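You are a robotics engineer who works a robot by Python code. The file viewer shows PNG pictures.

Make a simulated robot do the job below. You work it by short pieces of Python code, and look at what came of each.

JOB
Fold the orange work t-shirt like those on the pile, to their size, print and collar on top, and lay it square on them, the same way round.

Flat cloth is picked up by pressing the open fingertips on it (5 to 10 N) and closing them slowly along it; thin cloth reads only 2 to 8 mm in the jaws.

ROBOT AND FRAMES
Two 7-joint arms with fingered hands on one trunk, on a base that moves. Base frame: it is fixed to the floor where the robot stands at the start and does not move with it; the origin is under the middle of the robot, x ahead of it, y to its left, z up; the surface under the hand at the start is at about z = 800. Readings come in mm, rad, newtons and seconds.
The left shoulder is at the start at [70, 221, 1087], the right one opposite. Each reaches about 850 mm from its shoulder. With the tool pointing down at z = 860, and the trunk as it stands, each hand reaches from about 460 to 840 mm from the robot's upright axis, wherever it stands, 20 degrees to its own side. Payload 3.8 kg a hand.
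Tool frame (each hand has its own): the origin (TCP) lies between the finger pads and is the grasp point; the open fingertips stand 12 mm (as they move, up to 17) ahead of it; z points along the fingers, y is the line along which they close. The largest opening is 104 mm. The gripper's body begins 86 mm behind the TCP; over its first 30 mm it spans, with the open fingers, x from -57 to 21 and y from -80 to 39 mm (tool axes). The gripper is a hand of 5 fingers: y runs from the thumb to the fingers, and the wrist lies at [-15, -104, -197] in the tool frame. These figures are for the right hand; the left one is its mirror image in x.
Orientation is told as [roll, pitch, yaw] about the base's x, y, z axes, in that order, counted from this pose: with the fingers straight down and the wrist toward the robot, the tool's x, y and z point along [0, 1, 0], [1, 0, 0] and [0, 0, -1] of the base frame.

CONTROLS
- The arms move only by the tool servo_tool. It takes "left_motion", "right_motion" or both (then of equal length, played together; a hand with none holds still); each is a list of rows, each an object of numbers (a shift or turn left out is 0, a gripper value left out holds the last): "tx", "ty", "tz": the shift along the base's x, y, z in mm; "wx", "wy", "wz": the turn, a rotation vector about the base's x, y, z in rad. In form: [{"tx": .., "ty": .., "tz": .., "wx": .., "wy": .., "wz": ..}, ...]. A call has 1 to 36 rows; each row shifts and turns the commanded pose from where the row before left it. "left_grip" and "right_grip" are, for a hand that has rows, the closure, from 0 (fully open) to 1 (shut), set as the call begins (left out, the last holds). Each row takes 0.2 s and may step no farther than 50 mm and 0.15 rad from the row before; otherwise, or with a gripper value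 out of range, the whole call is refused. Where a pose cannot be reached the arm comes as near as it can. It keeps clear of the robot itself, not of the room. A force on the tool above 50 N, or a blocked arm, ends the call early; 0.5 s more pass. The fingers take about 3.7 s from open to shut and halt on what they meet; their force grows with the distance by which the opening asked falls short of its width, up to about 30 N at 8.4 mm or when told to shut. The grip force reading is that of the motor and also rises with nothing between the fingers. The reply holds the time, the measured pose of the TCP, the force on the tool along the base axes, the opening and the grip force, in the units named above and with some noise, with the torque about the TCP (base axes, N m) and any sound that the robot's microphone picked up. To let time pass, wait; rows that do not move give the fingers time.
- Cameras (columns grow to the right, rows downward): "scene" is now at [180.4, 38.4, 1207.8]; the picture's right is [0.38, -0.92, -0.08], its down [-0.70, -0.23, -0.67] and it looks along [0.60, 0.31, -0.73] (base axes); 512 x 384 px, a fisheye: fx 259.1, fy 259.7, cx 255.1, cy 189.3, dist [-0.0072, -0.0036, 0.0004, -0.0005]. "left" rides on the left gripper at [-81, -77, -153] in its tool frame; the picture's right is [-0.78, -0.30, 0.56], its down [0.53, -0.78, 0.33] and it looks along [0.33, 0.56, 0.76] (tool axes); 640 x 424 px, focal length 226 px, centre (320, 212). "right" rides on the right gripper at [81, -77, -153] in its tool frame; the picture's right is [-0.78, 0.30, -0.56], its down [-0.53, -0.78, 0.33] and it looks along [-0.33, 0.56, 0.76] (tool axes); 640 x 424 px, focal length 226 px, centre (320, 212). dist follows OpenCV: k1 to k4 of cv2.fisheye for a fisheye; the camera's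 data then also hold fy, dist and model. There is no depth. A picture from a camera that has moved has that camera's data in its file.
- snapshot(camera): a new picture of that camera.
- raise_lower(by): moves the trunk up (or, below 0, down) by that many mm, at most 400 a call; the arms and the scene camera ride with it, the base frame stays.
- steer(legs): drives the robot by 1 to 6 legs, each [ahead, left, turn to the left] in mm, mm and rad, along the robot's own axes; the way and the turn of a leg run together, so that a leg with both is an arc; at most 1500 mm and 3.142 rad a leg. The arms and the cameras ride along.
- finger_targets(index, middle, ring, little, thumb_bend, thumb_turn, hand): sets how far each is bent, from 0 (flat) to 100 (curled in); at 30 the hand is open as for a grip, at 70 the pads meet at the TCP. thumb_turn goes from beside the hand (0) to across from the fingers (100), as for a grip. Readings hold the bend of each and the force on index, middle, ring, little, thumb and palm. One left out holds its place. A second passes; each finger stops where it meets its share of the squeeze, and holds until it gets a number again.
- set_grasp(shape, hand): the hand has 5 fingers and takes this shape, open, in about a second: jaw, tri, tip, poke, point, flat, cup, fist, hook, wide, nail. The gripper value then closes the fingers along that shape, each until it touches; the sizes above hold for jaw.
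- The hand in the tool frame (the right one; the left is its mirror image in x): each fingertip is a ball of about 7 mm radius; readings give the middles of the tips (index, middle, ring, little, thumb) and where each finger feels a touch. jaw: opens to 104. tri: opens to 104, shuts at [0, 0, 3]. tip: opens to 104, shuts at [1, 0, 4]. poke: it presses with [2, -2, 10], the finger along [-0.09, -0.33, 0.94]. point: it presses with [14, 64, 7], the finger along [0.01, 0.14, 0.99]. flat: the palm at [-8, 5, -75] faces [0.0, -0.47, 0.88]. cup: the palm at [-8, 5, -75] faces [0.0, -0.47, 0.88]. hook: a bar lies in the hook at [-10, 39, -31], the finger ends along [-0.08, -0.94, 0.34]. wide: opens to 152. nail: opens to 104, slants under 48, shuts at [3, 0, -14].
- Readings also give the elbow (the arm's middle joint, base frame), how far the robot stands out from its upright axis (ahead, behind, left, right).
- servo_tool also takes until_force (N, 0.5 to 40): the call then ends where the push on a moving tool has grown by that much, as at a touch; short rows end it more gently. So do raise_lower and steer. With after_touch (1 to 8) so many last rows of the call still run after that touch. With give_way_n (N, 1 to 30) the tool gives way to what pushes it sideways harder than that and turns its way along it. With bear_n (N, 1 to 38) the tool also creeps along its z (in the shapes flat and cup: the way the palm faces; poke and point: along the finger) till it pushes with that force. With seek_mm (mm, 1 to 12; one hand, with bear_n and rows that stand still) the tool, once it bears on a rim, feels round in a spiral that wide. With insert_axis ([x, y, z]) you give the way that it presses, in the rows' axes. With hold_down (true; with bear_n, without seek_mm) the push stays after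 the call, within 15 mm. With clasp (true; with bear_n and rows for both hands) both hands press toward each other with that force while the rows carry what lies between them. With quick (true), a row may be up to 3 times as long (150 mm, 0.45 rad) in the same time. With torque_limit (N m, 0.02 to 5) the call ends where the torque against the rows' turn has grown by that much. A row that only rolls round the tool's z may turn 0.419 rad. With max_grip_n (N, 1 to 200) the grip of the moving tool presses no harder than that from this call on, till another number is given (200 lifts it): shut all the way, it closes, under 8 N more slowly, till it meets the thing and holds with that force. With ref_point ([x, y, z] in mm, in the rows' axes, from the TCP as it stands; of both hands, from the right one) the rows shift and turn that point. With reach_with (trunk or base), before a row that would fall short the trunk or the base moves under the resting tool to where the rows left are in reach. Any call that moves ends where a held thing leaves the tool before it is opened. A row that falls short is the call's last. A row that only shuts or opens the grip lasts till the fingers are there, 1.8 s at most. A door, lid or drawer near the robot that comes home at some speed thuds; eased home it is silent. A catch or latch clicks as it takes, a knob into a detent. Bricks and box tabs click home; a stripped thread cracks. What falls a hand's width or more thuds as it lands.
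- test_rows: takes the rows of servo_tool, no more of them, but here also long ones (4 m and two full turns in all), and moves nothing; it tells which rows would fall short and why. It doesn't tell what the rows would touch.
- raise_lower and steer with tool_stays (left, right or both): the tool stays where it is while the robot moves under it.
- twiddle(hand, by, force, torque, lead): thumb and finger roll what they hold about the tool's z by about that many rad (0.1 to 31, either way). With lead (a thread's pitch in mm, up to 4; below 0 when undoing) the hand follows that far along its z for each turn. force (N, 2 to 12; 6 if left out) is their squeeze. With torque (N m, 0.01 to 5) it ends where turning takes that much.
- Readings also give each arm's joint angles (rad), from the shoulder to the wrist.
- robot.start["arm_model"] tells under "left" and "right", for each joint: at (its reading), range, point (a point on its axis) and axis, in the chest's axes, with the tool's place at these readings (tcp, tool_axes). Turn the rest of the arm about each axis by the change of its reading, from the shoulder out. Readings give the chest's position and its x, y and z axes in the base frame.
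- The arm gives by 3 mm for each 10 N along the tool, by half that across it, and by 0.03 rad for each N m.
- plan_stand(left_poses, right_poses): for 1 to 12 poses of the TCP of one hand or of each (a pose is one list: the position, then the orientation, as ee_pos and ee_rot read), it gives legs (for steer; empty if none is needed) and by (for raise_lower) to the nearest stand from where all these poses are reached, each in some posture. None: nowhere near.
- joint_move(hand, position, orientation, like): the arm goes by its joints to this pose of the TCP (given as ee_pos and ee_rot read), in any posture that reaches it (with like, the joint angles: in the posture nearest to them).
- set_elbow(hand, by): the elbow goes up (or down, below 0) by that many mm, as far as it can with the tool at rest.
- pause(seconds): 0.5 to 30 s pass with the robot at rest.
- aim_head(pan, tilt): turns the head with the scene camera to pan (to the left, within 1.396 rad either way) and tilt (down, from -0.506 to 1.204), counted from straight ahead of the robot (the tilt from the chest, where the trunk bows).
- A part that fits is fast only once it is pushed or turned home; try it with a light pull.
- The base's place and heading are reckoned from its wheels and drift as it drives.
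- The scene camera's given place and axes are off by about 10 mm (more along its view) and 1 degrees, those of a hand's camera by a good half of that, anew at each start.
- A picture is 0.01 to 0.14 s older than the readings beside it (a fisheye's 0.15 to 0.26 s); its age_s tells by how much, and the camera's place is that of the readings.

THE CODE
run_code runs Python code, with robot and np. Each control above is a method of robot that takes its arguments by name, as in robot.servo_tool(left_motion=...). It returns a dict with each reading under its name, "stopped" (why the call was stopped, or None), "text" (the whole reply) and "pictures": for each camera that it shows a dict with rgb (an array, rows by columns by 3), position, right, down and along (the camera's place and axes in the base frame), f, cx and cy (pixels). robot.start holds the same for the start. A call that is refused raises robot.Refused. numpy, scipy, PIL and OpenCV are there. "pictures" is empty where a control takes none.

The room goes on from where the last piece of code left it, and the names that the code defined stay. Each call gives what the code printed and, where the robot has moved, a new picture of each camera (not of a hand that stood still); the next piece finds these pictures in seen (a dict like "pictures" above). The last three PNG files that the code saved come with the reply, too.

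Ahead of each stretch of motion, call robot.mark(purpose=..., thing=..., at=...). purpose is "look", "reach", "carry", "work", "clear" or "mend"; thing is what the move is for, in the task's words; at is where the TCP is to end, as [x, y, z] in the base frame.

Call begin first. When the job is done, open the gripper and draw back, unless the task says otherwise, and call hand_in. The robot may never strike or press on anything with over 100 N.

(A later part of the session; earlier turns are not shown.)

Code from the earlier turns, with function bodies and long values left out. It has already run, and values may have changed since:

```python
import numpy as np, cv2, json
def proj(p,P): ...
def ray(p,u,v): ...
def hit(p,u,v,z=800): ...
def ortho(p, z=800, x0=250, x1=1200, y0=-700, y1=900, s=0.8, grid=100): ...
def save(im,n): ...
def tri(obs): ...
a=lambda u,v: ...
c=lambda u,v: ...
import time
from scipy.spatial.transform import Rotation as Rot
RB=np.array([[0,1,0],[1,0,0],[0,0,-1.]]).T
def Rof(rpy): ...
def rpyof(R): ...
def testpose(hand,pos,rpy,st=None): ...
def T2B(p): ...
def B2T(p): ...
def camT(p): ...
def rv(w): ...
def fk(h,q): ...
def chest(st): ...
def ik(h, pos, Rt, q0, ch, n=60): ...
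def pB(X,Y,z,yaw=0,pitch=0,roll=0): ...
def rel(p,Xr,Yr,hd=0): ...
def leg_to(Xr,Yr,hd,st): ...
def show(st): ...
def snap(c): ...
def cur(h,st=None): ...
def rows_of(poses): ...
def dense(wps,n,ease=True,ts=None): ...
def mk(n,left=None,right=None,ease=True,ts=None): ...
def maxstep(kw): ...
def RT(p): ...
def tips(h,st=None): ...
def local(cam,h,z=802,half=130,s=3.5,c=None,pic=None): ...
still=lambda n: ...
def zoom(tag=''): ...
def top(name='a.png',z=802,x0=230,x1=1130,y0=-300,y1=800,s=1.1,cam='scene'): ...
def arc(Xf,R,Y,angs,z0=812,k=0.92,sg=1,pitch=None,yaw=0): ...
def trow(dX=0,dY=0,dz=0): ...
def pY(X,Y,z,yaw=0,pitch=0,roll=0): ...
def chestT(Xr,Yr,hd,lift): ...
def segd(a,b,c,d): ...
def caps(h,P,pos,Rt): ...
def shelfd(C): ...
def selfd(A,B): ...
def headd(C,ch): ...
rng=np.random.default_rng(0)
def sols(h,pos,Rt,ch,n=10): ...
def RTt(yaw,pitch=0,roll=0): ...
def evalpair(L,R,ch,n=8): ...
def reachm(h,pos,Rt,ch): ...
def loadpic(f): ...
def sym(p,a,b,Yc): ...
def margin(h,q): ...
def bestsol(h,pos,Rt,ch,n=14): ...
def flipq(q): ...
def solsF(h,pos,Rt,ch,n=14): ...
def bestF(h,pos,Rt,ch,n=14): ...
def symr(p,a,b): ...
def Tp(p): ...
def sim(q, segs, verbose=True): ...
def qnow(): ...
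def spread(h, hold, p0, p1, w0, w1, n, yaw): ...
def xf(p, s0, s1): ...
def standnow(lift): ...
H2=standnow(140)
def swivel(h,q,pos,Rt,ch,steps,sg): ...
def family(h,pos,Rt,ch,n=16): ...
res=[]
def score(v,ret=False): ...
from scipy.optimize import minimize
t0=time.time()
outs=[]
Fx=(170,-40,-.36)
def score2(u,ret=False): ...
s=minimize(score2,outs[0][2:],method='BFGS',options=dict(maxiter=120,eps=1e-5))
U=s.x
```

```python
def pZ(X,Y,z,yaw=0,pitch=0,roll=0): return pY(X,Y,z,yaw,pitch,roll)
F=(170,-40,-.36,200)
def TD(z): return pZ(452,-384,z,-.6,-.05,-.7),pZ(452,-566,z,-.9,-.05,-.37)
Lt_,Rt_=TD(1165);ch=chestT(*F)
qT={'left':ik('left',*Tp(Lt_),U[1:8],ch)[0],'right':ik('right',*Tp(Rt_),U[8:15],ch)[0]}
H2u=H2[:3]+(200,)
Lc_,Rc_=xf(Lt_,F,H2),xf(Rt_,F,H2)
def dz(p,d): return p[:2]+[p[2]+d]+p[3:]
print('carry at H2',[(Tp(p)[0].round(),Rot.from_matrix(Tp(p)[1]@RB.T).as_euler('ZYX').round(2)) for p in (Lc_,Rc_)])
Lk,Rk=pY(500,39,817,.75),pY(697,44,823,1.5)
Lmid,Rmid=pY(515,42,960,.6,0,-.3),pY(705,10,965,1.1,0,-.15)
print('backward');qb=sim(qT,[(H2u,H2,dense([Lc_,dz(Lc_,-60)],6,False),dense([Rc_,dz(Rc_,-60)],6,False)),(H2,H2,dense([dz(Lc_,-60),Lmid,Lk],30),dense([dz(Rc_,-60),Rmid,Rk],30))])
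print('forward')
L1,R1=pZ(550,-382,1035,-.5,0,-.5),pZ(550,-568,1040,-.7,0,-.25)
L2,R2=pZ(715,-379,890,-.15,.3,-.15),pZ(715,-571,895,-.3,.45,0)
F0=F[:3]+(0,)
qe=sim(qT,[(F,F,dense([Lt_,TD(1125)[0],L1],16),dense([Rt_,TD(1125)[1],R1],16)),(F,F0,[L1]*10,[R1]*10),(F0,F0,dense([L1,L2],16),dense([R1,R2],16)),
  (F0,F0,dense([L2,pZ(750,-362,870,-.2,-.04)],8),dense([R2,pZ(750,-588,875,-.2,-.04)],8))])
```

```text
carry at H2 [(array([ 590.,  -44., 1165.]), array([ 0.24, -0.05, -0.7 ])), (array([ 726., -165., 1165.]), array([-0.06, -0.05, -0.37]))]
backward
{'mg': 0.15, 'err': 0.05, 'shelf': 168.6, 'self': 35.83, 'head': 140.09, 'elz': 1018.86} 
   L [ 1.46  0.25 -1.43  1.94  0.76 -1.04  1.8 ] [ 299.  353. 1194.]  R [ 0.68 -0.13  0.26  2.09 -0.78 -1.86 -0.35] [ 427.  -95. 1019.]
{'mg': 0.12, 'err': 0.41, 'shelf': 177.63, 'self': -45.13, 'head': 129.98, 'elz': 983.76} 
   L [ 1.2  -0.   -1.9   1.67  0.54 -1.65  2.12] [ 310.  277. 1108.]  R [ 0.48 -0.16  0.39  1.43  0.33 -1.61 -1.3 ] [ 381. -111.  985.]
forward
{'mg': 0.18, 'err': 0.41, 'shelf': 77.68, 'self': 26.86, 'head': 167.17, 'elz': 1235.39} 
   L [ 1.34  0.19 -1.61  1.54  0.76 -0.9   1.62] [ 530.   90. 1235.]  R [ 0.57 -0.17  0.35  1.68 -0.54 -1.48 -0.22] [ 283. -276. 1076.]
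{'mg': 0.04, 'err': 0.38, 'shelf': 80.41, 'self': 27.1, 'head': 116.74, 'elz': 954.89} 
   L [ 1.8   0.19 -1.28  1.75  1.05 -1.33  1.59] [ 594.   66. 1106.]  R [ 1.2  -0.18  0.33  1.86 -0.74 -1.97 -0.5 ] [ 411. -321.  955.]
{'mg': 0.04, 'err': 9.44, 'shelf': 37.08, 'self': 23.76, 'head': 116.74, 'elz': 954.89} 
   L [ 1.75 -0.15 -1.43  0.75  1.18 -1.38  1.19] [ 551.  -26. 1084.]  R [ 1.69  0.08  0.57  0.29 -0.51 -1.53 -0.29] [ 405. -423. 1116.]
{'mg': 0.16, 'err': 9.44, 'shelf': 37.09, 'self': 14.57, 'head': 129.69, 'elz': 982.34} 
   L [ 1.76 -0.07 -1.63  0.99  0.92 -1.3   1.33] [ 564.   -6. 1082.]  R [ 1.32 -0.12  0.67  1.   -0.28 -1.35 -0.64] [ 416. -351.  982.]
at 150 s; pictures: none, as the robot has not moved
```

```python
Lpre,Rpre=pY(485,24,872,.75),pY(703,24,878,1.5)
qk=sim(qnow(),[(H2,H2,dense([cur('left'),pY(482,30,872,-1.35),pY(484,24,885,-.3),Lpre],24),dense([cur('right'),pY(700,32,865,1.55),pY(701,28,880,1.52),Rpre],24)),(H2,H2,dense([Lpre,Lk],6),dense([Rpre,Rk],6))])
H2v=H2[:3]+(215,)
La,Ra=pY(515,60,1030,.7,0,-.45),pY(703,60,1035,1.2,0,-.1)
Lb,Rb=dz(Lc_,-55),dz(Rc_,-55)
q2=sim(qk,[(H2,H2,dense([Lk,La],14),dense([Rk,Ra],14)),(H2,H2v,dense([La,dz(La,75)],5,False),dense([Ra,dz(Ra,75)],5,False)),(H2v,H2v,dense([dz(La,75),pY(545,15,1108,.5,0,-.6),Lb],18),dense([dz(Ra,75),pY(722,-50,1110,.55,0,-.25),Rb],18))])
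ch=chestT(*H2v);pos,Rm_=Tp(Rb);pl2,Rl2=Tp(Lb);Cl=caps('left',ik('left',pl2,Rl2,q2['left'],ch)[3],pl2,Rl2)
for sg in (1,-1):
    print(sg,[(P[3].round().tolist(),round(selfd(Cl,caps('right',P,pos,Rm_))),float(round(margin('right',q),2)),float(q[1].round(2))) for q,P,_,e in swivel('right',q2['right'],pos,Rm_,ch,21,sg)[2::3]])
print('target',ik('right',pos,Rm_,qT['right'],ch)[3][3].round(),ik('right',pos,Rm_,qT['right'],ch)[0].round(2))
Fv=F[:3]+(215,);F6=F[:3]+(70,)
L1,R1=pZ(570,-382,1015,-.5,0,-.5),pZ(570,-568,1020,-.7,0,-.25)
L2,R2=pZ(712,-379,890,-.25,.1,-.25),pZ(712,-571,895,-.35,.15,0)
qe=sim(qT,[(Fv,Fv,dense([Lt_,TD(1125)[0],L1],16),dense([Rt_,TD(1125)[1],R1],16)),(Fv,F6,[L1]*10,[R1]*10),(F6,F6,dense([L1,L2],16),dense([R1,R2],16)),
  (F6,F6,dense([L2,pZ(738,-362,870,-.2,-.04)],8),dense([R2,pZ(738,-588,875,-.2,-.04)],8))])
```

```text
{'mg': 0.08, 'err': 0.29, 'shelf': 163.45, 'self': 70.43, 'head': 202.43, 'elz': 1019.11} 
   L [ 0.53 -0.02 -1.3   1.8  -0.21 -1.93  1.46] [205. 216. 983.]  R [ 0.5   0.6  -0.33  1.54  1.13 -1.31 -0.76] [ 459. -289. 1028.]
{'mg': 0.08, 'err': 0.31, 'shelf': 163.45, 'self': 58.41, 'head': 223.02, 'elz': 1014.4} 
   L [ 0.51  0.02 -1.31  1.67 -0.21 -1.76  1.51] [195. 223. 979.]  R [ 0.48  0.52 -0.39  1.43  1.08 -1.2  -0.83] [ 450. -271. 1014.]
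{'mg': 0.17, 'err': 0.42, 'shelf': 166.54, 'self': 58.41, 'head': 107.02, 'elz': 1014.4} 
   L [ 0.58  0.11 -0.98  2.23 -0.01 -1.84  1.42] [204. 262. 993.]  R [ 0.72  0.57 -0.35  1.83  0.88 -1.54 -0.2 ] [ 496. -261. 1058.]
{'mg': 0.17, 'err': 0.19, 'shelf': 161.8, 'self': 69.85, 'head': 107.02, 'elz': 1057.51} 
   L [ 0.53  0.12 -0.96  2.17  0.04 -1.78  1.42] [ 189.  260. 1079.]  R [ 0.69  0.55 -0.39  1.72  0.88 -1.5  -0.24] [ 483. -260. 1144.]
{'mg': 0.09, 'err': 0.41, 'shelf': 127.79, 'self': 36.52, 'head': 137.63, 'elz': 1139.13} 
   L [ 0.59  0.01 -0.94  1.84  0.37 -1.21  1.14] [ 216.  236. 1090.]  R [ 0.45  0.8  -0.29  2.    0.18 -1.92  0.64] [ 452. -346. 1146.]
1 [([434.0, -299.0, 1103.0], 37, 0.08, 0.57), ([413.0, -240.0, 1075.0], 37, 0.12, 0.32), ([390.0, -173.0, 1065.0], 37, 0.22, 0.06), ([368.0, -103.0, 1077.0], 33, 0.2, -0.2), ([355.0, -60.0, 1097.0], 18, 0.03, -0.37), ([355.0, -60.0, 1097.0], 17, 0.03, -0.37), ([355.0, -60.0, 1097.0], 17, 0.03, -0.37)]
-1 [([466.0, -378.0, 1195.0], 37, 0.15, 1.01), ([474.0, -394.0, 1239.0], 37, 0.22, 1.14), ([479.0, -400.0, 1273.0], 37, 0.28, 1.22), ([481.0, -402.0, 1300.0], 37, 0.34, 1.24), ([482.0, -401.0, 1326.0], 37, 0.4, 1.24), ([483.0, -397.0, 1354.0], 37, 0.47, 1.2), ([482.0, -387.0, 1390.0], 37, 0.16, 1.12)]
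target [ 371. -112. 1074.] [ 0.45 -0.17  0.29  2.   -0.74 -1.66 -0.22]
{'mg': 0.22, 'err': 0.28, 'shelf': 76.01, 'self': 26.91, 'head': 181.3, 'elz': 1238.95} 
   L [ 1.28  0.17 -1.65  1.41  0.76 -0.79  1.58] [ 521.   87. 1239.]  R [ 0.56 -0.16  0.34  1.54 -0.54 -1.37 -0.15] [ 279. -277. 1092.]
{'mg': 0.22, 'err': 0.01, 'shelf': 82.38, 'self': 29.24, 'head': 182.92, 'elz': 975.4} 
   L [ 1.62  0.24 -1.44  1.7   0.94 -1.12  1.58] [ 577.   86. 1144.]  R [ 0.9  -0.14  0.28  1.79 -0.58 -1.78 -0.3 ] [ 355. -312.  975.]
{'mg': 0.22, 'err': 0.38, 'shelf': 66.47, 'self': 28.04, 'head': 182.91, 'elz': 975.4} 
   L [ 1.54 -0.01 -1.56  0.98  0.98 -1.08  1.34] [ 549.   17. 1118.]  R [ 1.18 -0.03  0.46  0.89 -0.26 -1.38 -0.35] [ 384. -360. 1041.]
{'mg': 0.25, 'err': 0.39, 'shelf': 59.1, 'self': 14.7, 'head': 157.66, 'elz': 1031.39} 
   L [ 1.56 -0.15 -1.7   0.82  0.86 -1.17  1.34] [ 529.  -17. 1120.]  R [ 1.14 -0.    0.52  0.84 -0.08 -1.18 -0.58] [ 375. -369. 1031.]
at 150 s; pictures: none, as the robot has not moved
```

```python
robot.mark(purpose="reach",thing="collar end of the folded t-shirt",at=pY(485,24,817)[:3])
L0_,R0_=pY(481,33,845,-1.5,-.03),pY(699,33,850,1.56,.02)
last=robot.servo_tool(**mk(3,left=[L0_],right=[R0_],ease=False))
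Lpre,Rpre=pY(484,22,864,.72),pY(703,22,872,1.5)
kw=mk(21,left=[pY(483,26,872,-.39),Lpre],right=[pY(701,27,866,1.53),Rpre]);print(maxstep(kw))
t=robot.test_rows(**kw)['text'].split('\n');print(t[0])
if t[0].startswith('every'):
    last=robot.servo_tool(**kw,left_grip=.58,right_grip=.58);show(last)
    save(local('left','left',z=812),'a.png');save(local('right','right',z=818),'b.png');top('c.png',z=812,x0=350,x1=850,y0=-150,y1=450,s=2)
```

```text
{'left_motion': (np.float64(3.5), np.float64(0.129)), 'right_motion': (np.float64(2.0), np.float64(0.005))}
every row is in reach
t 156.2 stopped None
left T [484.3  22.5 864.2] rpyT [0.007 0.    0.727] F [-0.1, -0.1, 0.2] w 43.2 gf 0.1 ff [0.0, 0.0, 0.1, 0.0, 0.1, 0.0] q [0.48, -0.026, -1.271, 1.784, -0.26, -1.883, 1.405] elb [191. 206. 978.]
right T [702.4  22.8 872. ] rpyT [-0.004  0.     1.506] F [-0.3, 0.2, 0.1] w 44.1 gf 0.0 ff [0.1, 0.0, 0.0, 0.1, 0.0, 0.0] q [0.497, 0.595, -0.339, 1.52, 1.131, -1.295, -0.784] elb [ 457. -289. 1028.]
base [145.6 -26.7   0. ] 0.484 chest [ 130.  -36. 1242.] [ 0.762  0.645 -0.056] [-313.0, 144.0] [590.0, 390.0, 340.0, 450.0]
at 156 s; pictures: scene, right, left, a.png, b.png, c.png
```

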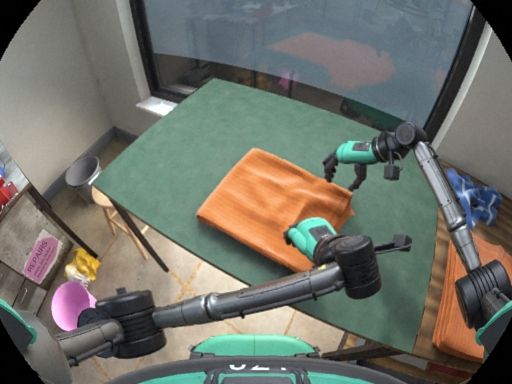

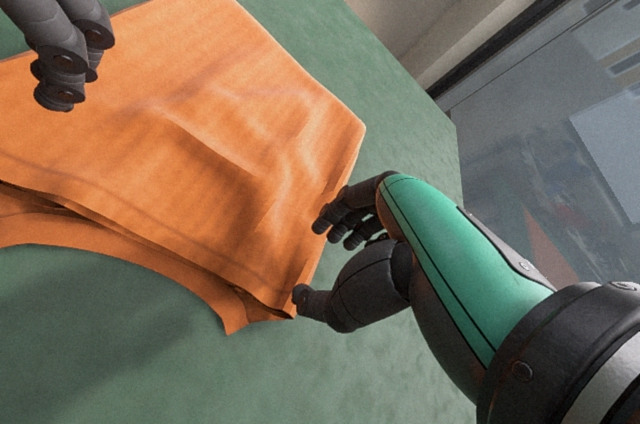

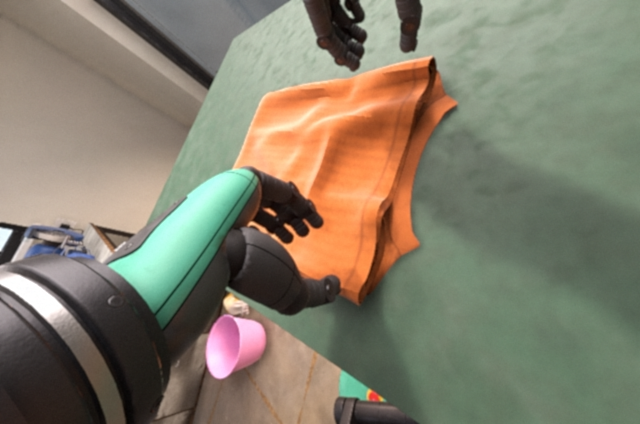

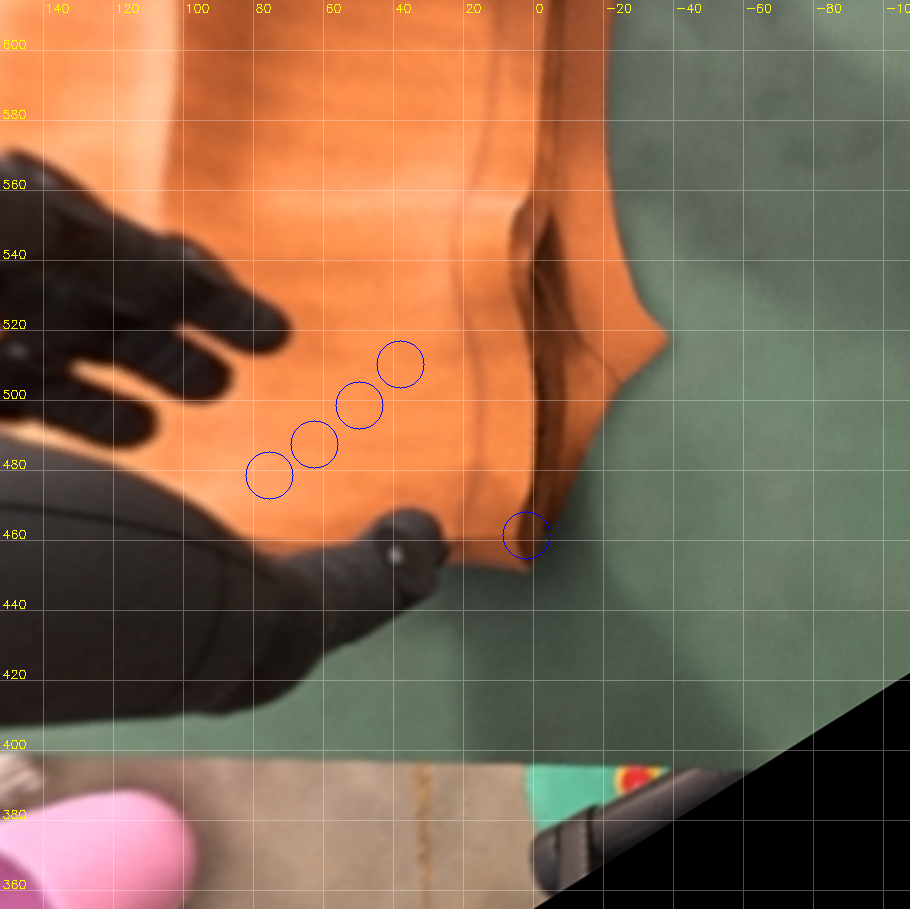

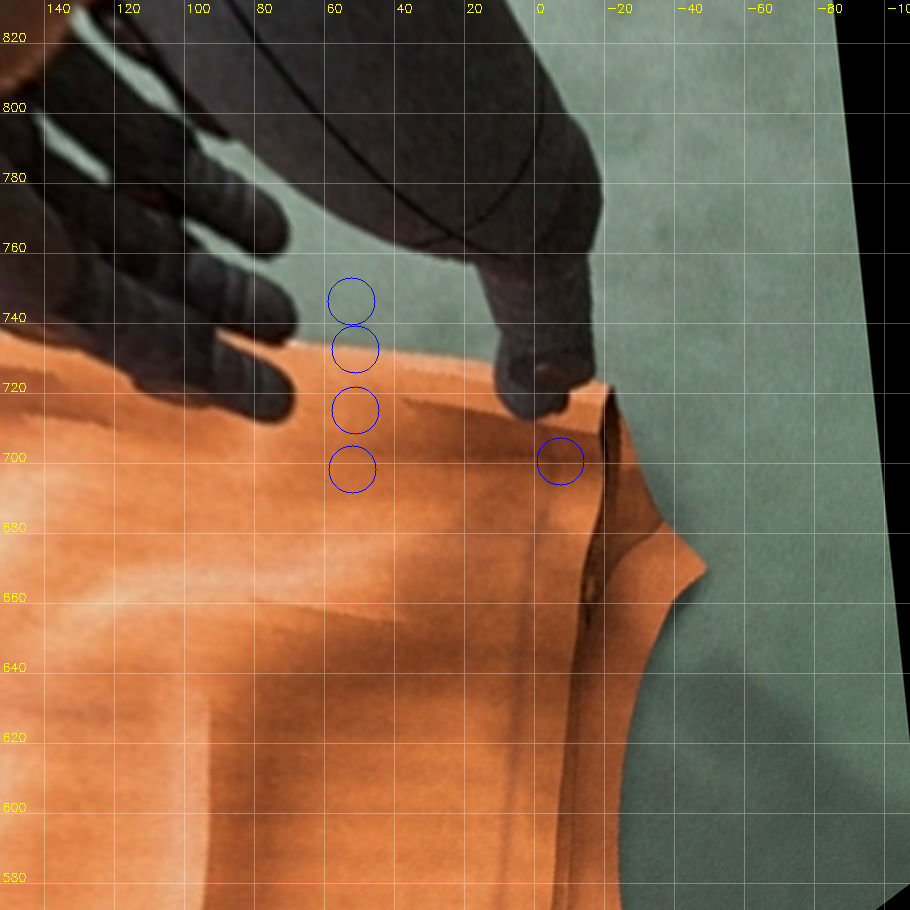

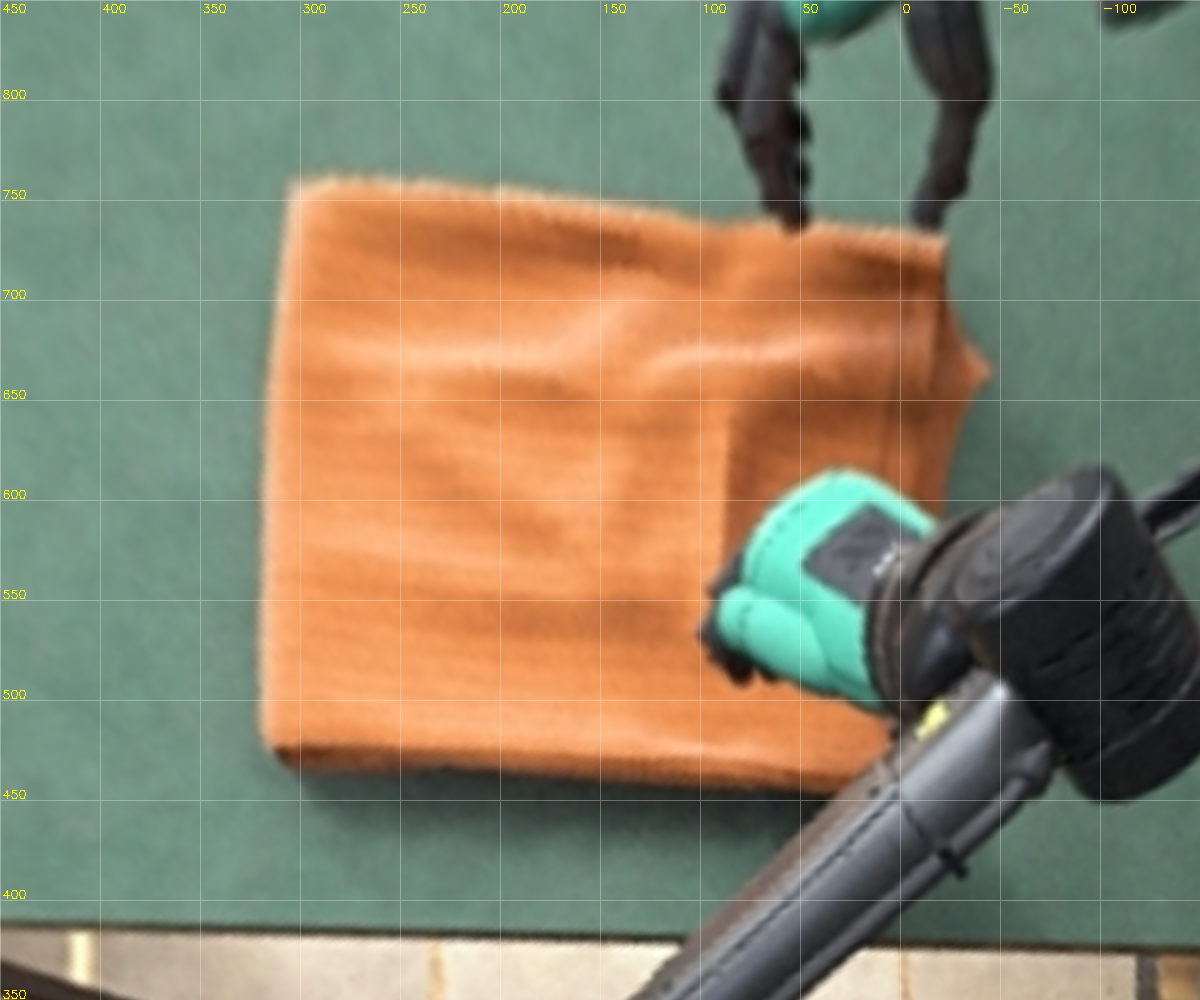

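```python
kw=mk(6,left=[pY(486,26,823,.72)],right=[pY(702,20,829,1.5)])
last=robot.servo_tool(**kw)
last=robot.servo_tool(left_motion=still(6),right_motion=still(6),bear_n=8);show(last)
if min(last['left_ft_force'][2],last['right_ft_force'][2])<6:
    last=robot.servo_tool(left_motion=still(4),right_motion=still(4),bear_n=8);show(last)
zoom('0')
last=robot.servo_tool(left_motion=still(1)+[trow(1.85,1.62)]*8+still(1),right_motion=still(1)+[trow(.15,2.3)]*8+still(1),bear_n=8,left_grip=1,right_grip=1);show(last);zoom();top(z=812,x0=350,x1=850,y0=-150,y1=450,s=2)
```

```text
t 159.7 stopped None
left T [486.2  26.  815.2] rpyT [-0.005 -0.011  0.717] F [-0.7, 0.9, 6.7] w 43.8 gf 0.0 ff [0.1, 0.0, 0.1, 0.0, 0.0, 0.1] q [0.438, 0.01, -1.293, 1.689, -0.288, -1.737, 1.457] elb [177. 209. 972.]
right T [702.3  20.2 820.7] rpyT [ 0.    -0.005  1.494] F [0.5, -0.4, 7.4] w 43.5 gf 0.0 ff [0.0, 0.1, 0.0, 0.0, 0.0, 0.0] q [0.457, 0.559, -0.356, 1.414, 1.121, -1.197, -0.873] elb [ 447. -284. 1018.]
base [145.6 -26.7   0. ] 0.484 chest [ 129.  -36. 1242.] [ 0.762  0.645 -0.055] [-313.0, 144.0] [590.0, 390.0, 340.0, 440.0]
t 164.3 stopped None
left T [500.1  36.9 816. ] rpyT [-0.007 -0.005  0.715] F [-1.2, -1.9, 7.0] w 0.0 gf 30.0 ff [0.1, 0.0, 0.0, 0.0, 0.0, 0.0] q [0.456, 0.012, -1.258, 1.669, -0.265, -1.707, 1.429] elb [182. 213. 974.]
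right T [703.1  36.8 821.5] rpyT [-0.002 -0.005  1.496] F [-0.3, -2.4, 7.9] w 0.0 gf 30.3 ff [0.1, 0.0, 0.0, 0.0, 0.1, 0.0] q [0.492, 0.524, -0.38, 1.384, 1.094, -1.194, -0.857] elb [ 451. -271. 1017.]
base [145.6 -26.7   0. ] 0.484 chest [ 128.  -37. 1242.] [ 0.763  0.645 -0.054] [-313.0, 144.0] [590.0, 390.0, 340.0, 430.0]
at 164 s; pictures: scene, right, left, z0.png, z.png, a.png
```

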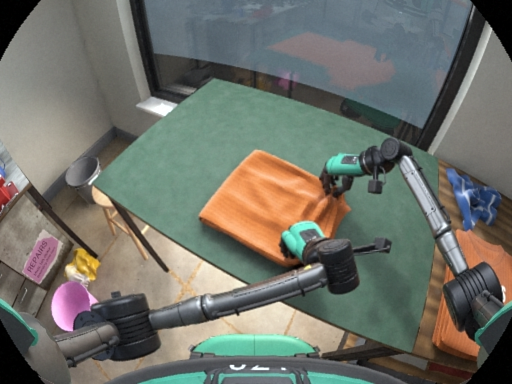

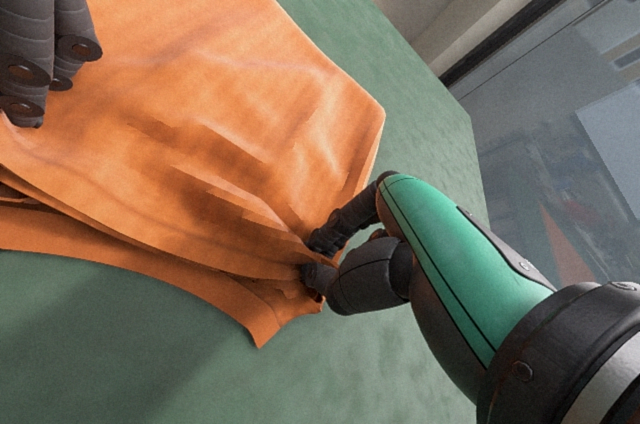

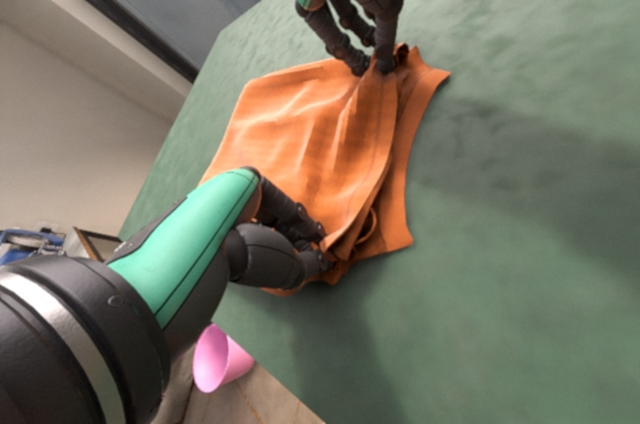

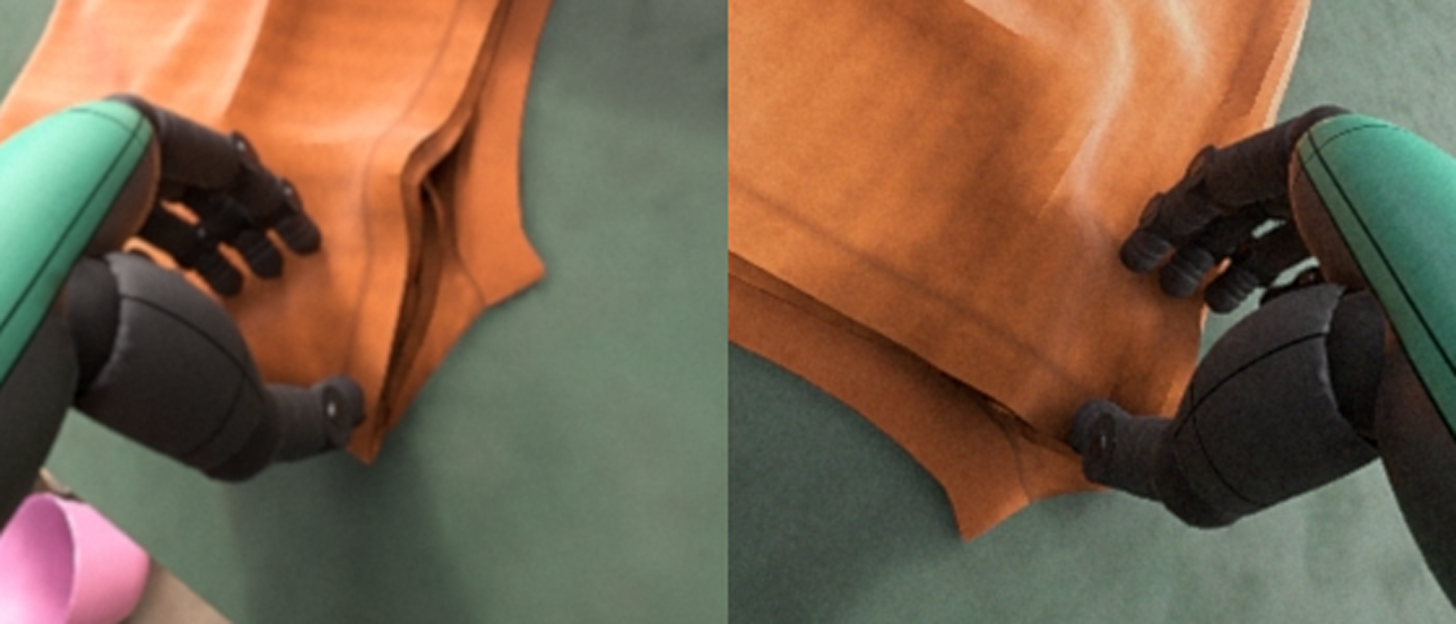

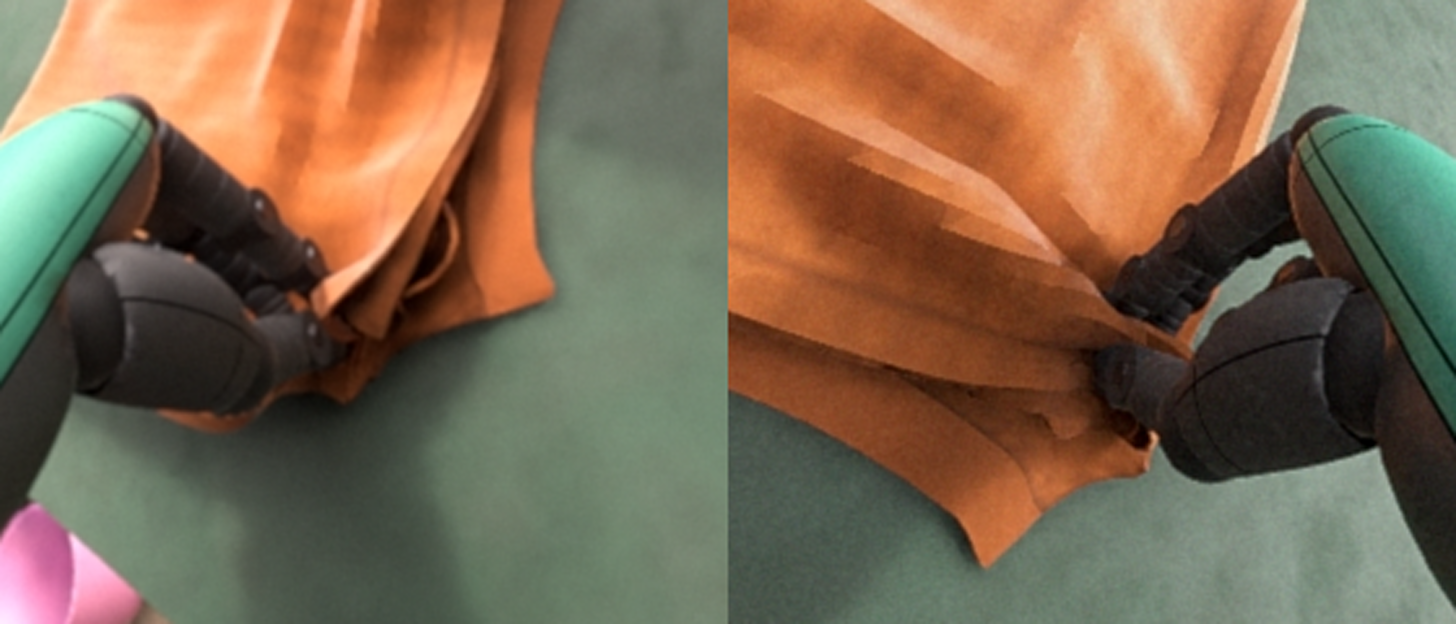

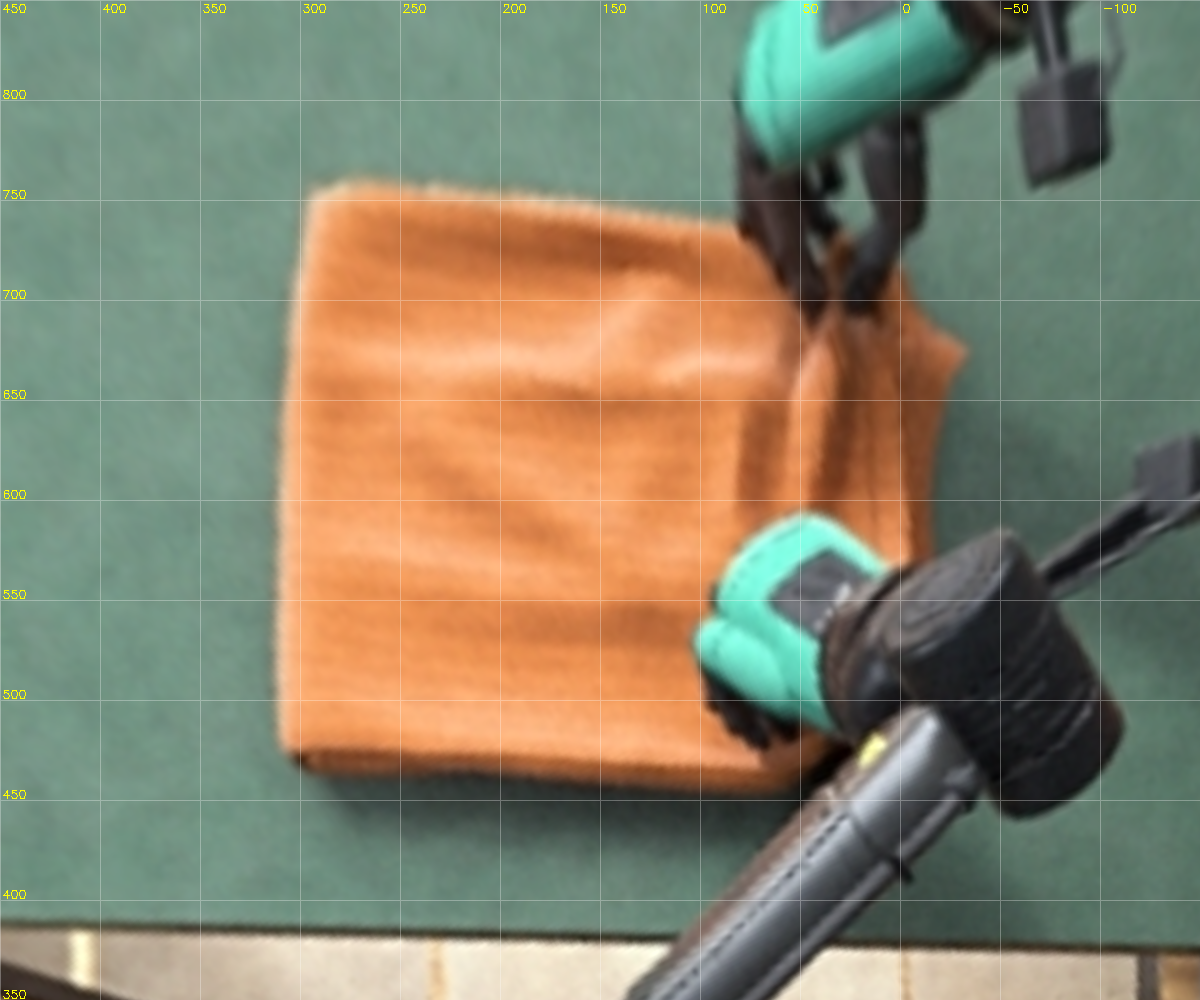

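```python
show(last)
print(last['text'][:1500])
```

```text
t 164.3 stopped None
left T [500.1  36.9 816. ] rpyT [-0.007 -0.005  0.715] F [-1.2, -1.9, 7.0] w 0.0 gf 30.0 ff [0.1, 0.0, 0.0, 0.0, 0.0, 0.0] q [0.456, 0.012, -1.258, 1.669, -0.265, -1.707, 1.429] elb [182. 213. 974.]
right T [703.1  36.8 821.5] rpyT [-0.002 -0.005  1.496] F [-0.3, -2.4, 7.9] w 0.0 gf 30.3 ff [0.1, 0.0, 0.0, 0.0, 0.1, 0.0] q [0.492, 0.524, -0.38, 1.384, 1.094, -1.194, -0.857] elb [ 451. -271. 1017.]
base [145.6 -26.7   0. ] 0.484 chest [ 128.  -37. 1242.] [ 0.763  0.645 -0.054] [-313.0, 144.0] [590.0, 390.0, 340.0, 430.0]
time: 164.3
left_ee_pos: [480.8, 142.6, 816.0]
left_ee_rot: [-0.007, -0.005, 0.93]
left_ft_force: [-1.2, -1.9, 7.0]
left_torque: [-0.02, 0.01, 0.0]
left_grip_width: 0.0
left_finger_force: 30.0
left_shape: jaw
left_bend: [68.0, 70.0, 72.0, 72.0, 70.0, 100.0]
left_finger forces: [0.1, 0.0, 0.0, 0.0, 0.0, 0.0]
left_fingertips: [[-7.0, 5.7, 4.6], [13.1, 6.3, 3.9], [26.7, 0.2, 0.5], [42.8, 0.6, -12.0], [0.2, -8.9, 4.3]]
left_joint angles: [0.456, 0.012, -1.258, 1.669, -0.265, -1.707, 1.429]
left_elbow: [132.1, 246.8, 974.2]
right_ee_pos: [679.1, 185.7, 821.5]
right_ee_rot: [-0.002, -0.005, 1.711]
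right_ft_force: [-0.3, -2.4, 7.9]
right_torque: [0.0, -0.07, -0.05]
right_grip_width: 0.0
right_finger_force: 30.3
right_shape: jaw
right_bend: [68.0, 70.0, 71.0, 72.0, 66.0, 100.0]
right_finger forces: [0.1, 0.0, 0.0, 0.0, 0.1, 0.0]
right_fingertips: [[5.5, 5.2, 5.3], [-8.3, 7.3, 3.8], [-28.2, -0.1, 0.4], [-43.1, 2.1, -11.5], [-0.2, -11.3, 2.0]]
right_joint angles: [0.492, 0.524, -0.38, 1.384, 1.094, -1.194, -0.857]
right_elbow: [498.1, -168.8, 1017.0]
left joints allow a turn about the tool's z of: [3.84, -0.349]
right joints allow a turn about the tool's z of: [1.92, -1.222]
trunk travel left (down, up): [-313.0, 144.0]
robot x, y, heading: [148.0, 4.9, 0.699]
stands out: [590.0, 390.0, 340.0, 430.0]
chest position: [133.3, -8.9, 1241.7]
chest axes: [[0.7626, 0.6446, -0.0543], [-0.6456, 0.7637, 0.0], [0.0415, 0.035, 0.9985]]
head pan, tilt: [0.0, 0.85]
at 164 s; pictures: none, as the robot has not moved
```

```python
p=snap('scene');save(cv2.resize(p['rgb'],None,fx=2,fy=2,interpolation=cv2.INTER_CUBIC),'s.png')
l=snap('left')['rgb'];r=snap('right')['rgb'];save(np.hstack([l,r]),'h.png')
```

```text
at 164 s; pictures: s.png, h.png
```

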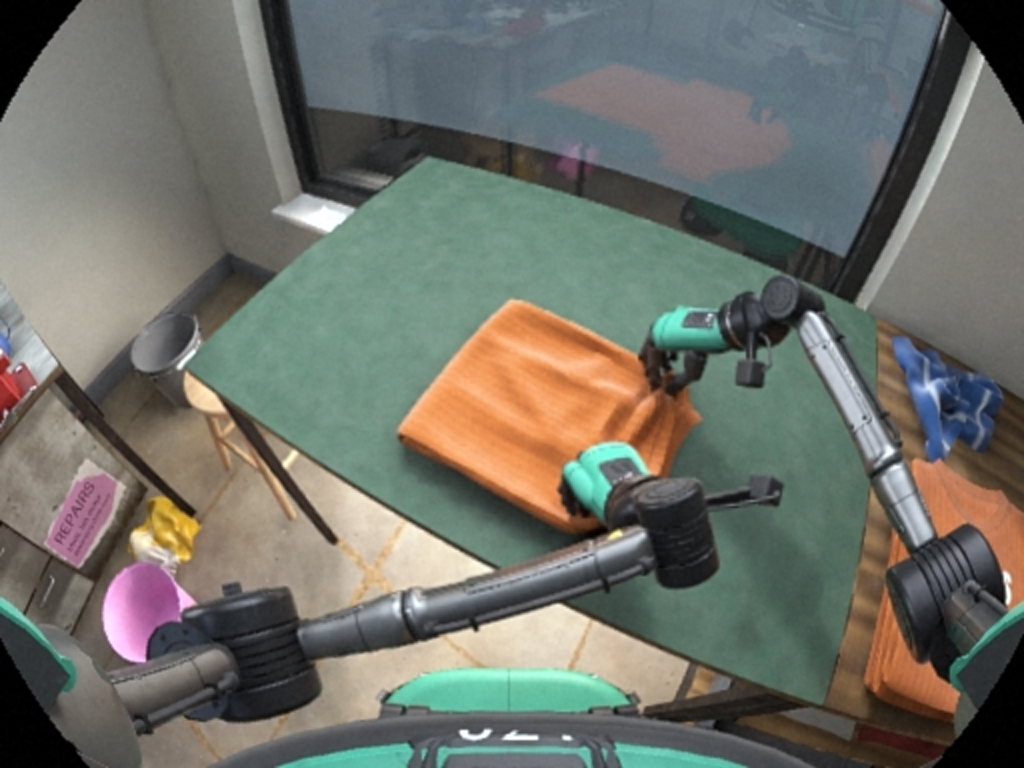

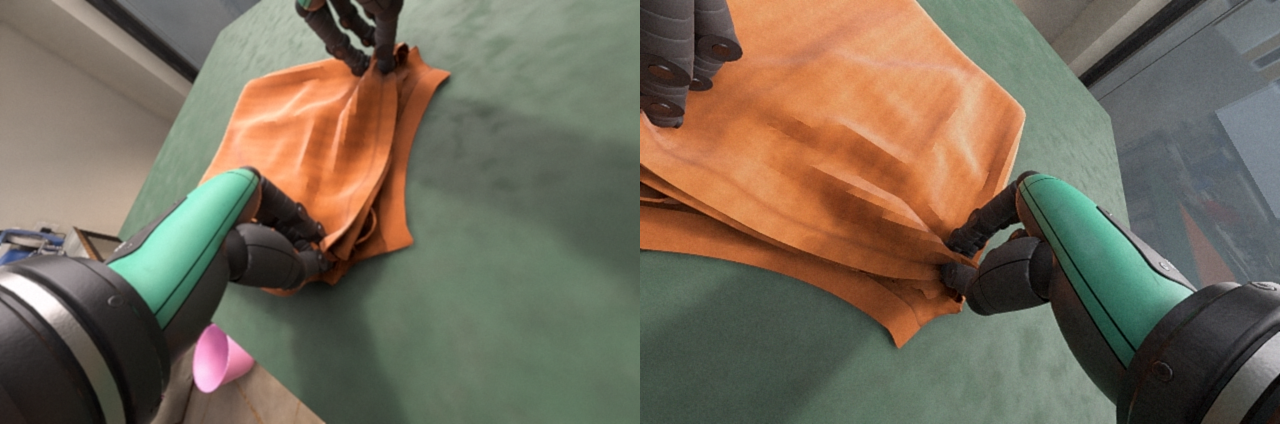

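```python
robot.mark(purpose='carry',thing='folded orange t-shirt',at=[float(v) for v in T2B([712,-475,890])])
kw=mk(7,left=[pY(503,43,866,.715,0,-.08)],right=[pY(703,43,871,1.45,0,-.02)])
print(maxstep(kw))
last=robot.servo_tool(**kw);show(last)
l=snap('left')['rgb'];r=snap('right')['rgb'];save(np.hstack([l,r]),'h.png');zoom()
```

```text
{'left_motion': (np.float64(8.8), np.float64(0.013)), 'right_motion': (np.float64(8.7), np.float64(0.009))}
t 166.1 stopped None
left T [504.1  45.2 862. ] rpyT [-0.075  0.002  0.715] F [0.0, -0.1, -0.1] w 0.0 gf 30.1 ff [0.1, 0.0, 0.0, 0.0, 0.0, 0.1] q [0.463, 0.044, -1.194, 1.819, -0.237, -1.758, 1.384] elb [180. 224. 975.]
right T [703.8  43.7 866.6] rpyT [-0.014  0.002  1.447] F [-0.5, 0.0, -0.4] w 0.0 gf 30.2 ff [0.1, 0.0, 0.1, 0.1, 0.1, 0.0] q [0.513, 0.553, -0.372, 1.511, 1.052, -1.253, -0.703] elb [ 457. -277. 1024.]
base [145.6 -26.7   0. ] 0.484 chest [ 130.  -36. 1242.] [ 0.762  0.645 -0.056] [-313.0, 144.0] [590.0, 390.0, 340.0, 440.0]
at 167 s; pictures: scene, right, left, h.png, z.png
```

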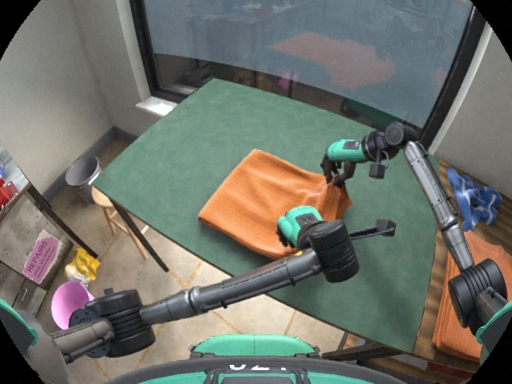

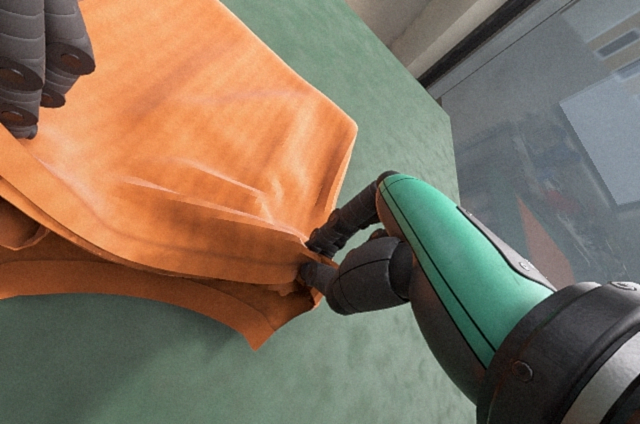

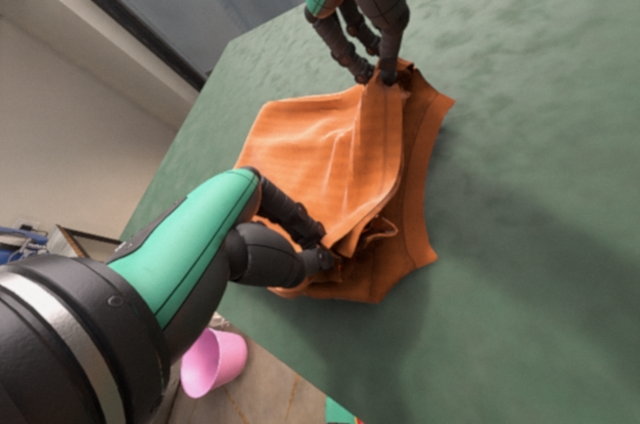

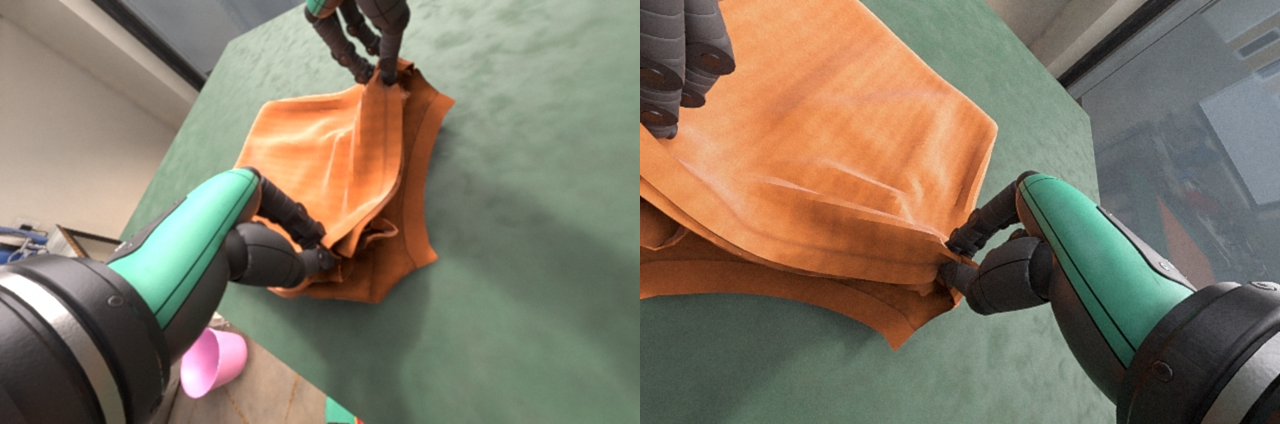

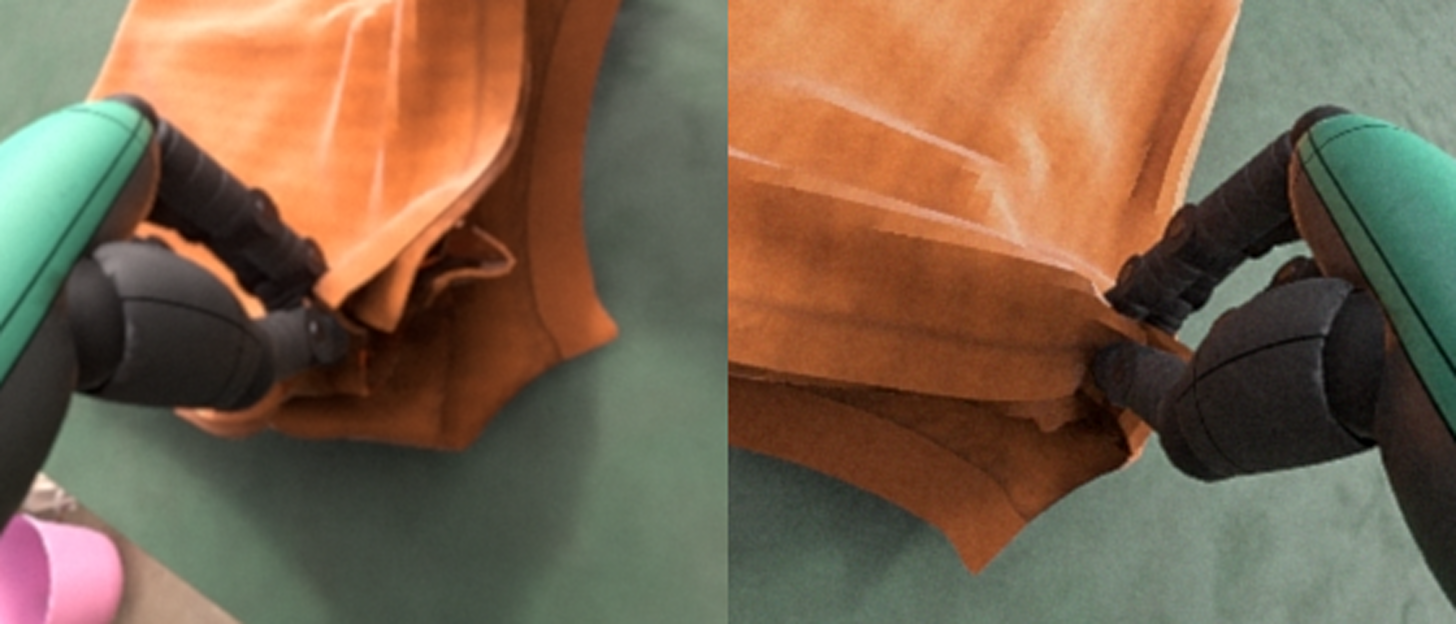

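```python
pl=snap('left');pr=snap('right');ps=snap('scene')
cl,cr,cs=camT(pl),camT(pr),camT(ps)
for nm,uv in dict(necktip_near=(437,258),sh_near=(378,303),corner=(272,290),necktip_far=(454,101)).items():
    print(nm,[hit(cl,*uv,z).round() for z in (803,820,840)])
print(tri([(cl,454,101),(cr,256,350)]))
a=cv2.resize(pl['rgb'][180:330,240:460],None,fx=6,fy=6,interpolation=cv2.INTER_CUBIC)
g=lambda im:(255*(im/255.)**0.6).astype(np.uint8)
save(g(a),'a.png')
b=cv2.resize(pl['rgb'][30:160,320:480],None,fx=7,fy=7,interpolation=cv2.INTER_CUBIC);save(g(b),'b.png')
c=cv2.resize(pr['rgb'][100:360,0:360],None,fx=3.6,fy=3.6,interpolation=cv2.INTER_CUBIC);save(g(c),'c.png')
```

```text
necktip_near [array([533., -33., 803.]), array([530., -35., 820.]), array([526., -37., 840.])]
sh_near [array([481.,   7., 803.]), array([482.,   2., 820.]), array([483.,  -4., 840.])]
corner [array([452., 132., 803.]), array([456., 117., 820.]), array([459.,  99., 840.])]
necktip_far [array([704., -20., 803.]), array([688., -23., 820.]), array([668., -27., 840.])]
(array([689.5, -27.2, 820.8]), [array([ 5. , -2.6]), array([-0.5, -6.5])])
at 167 s; pictures: a.png, b.png, c.png
```

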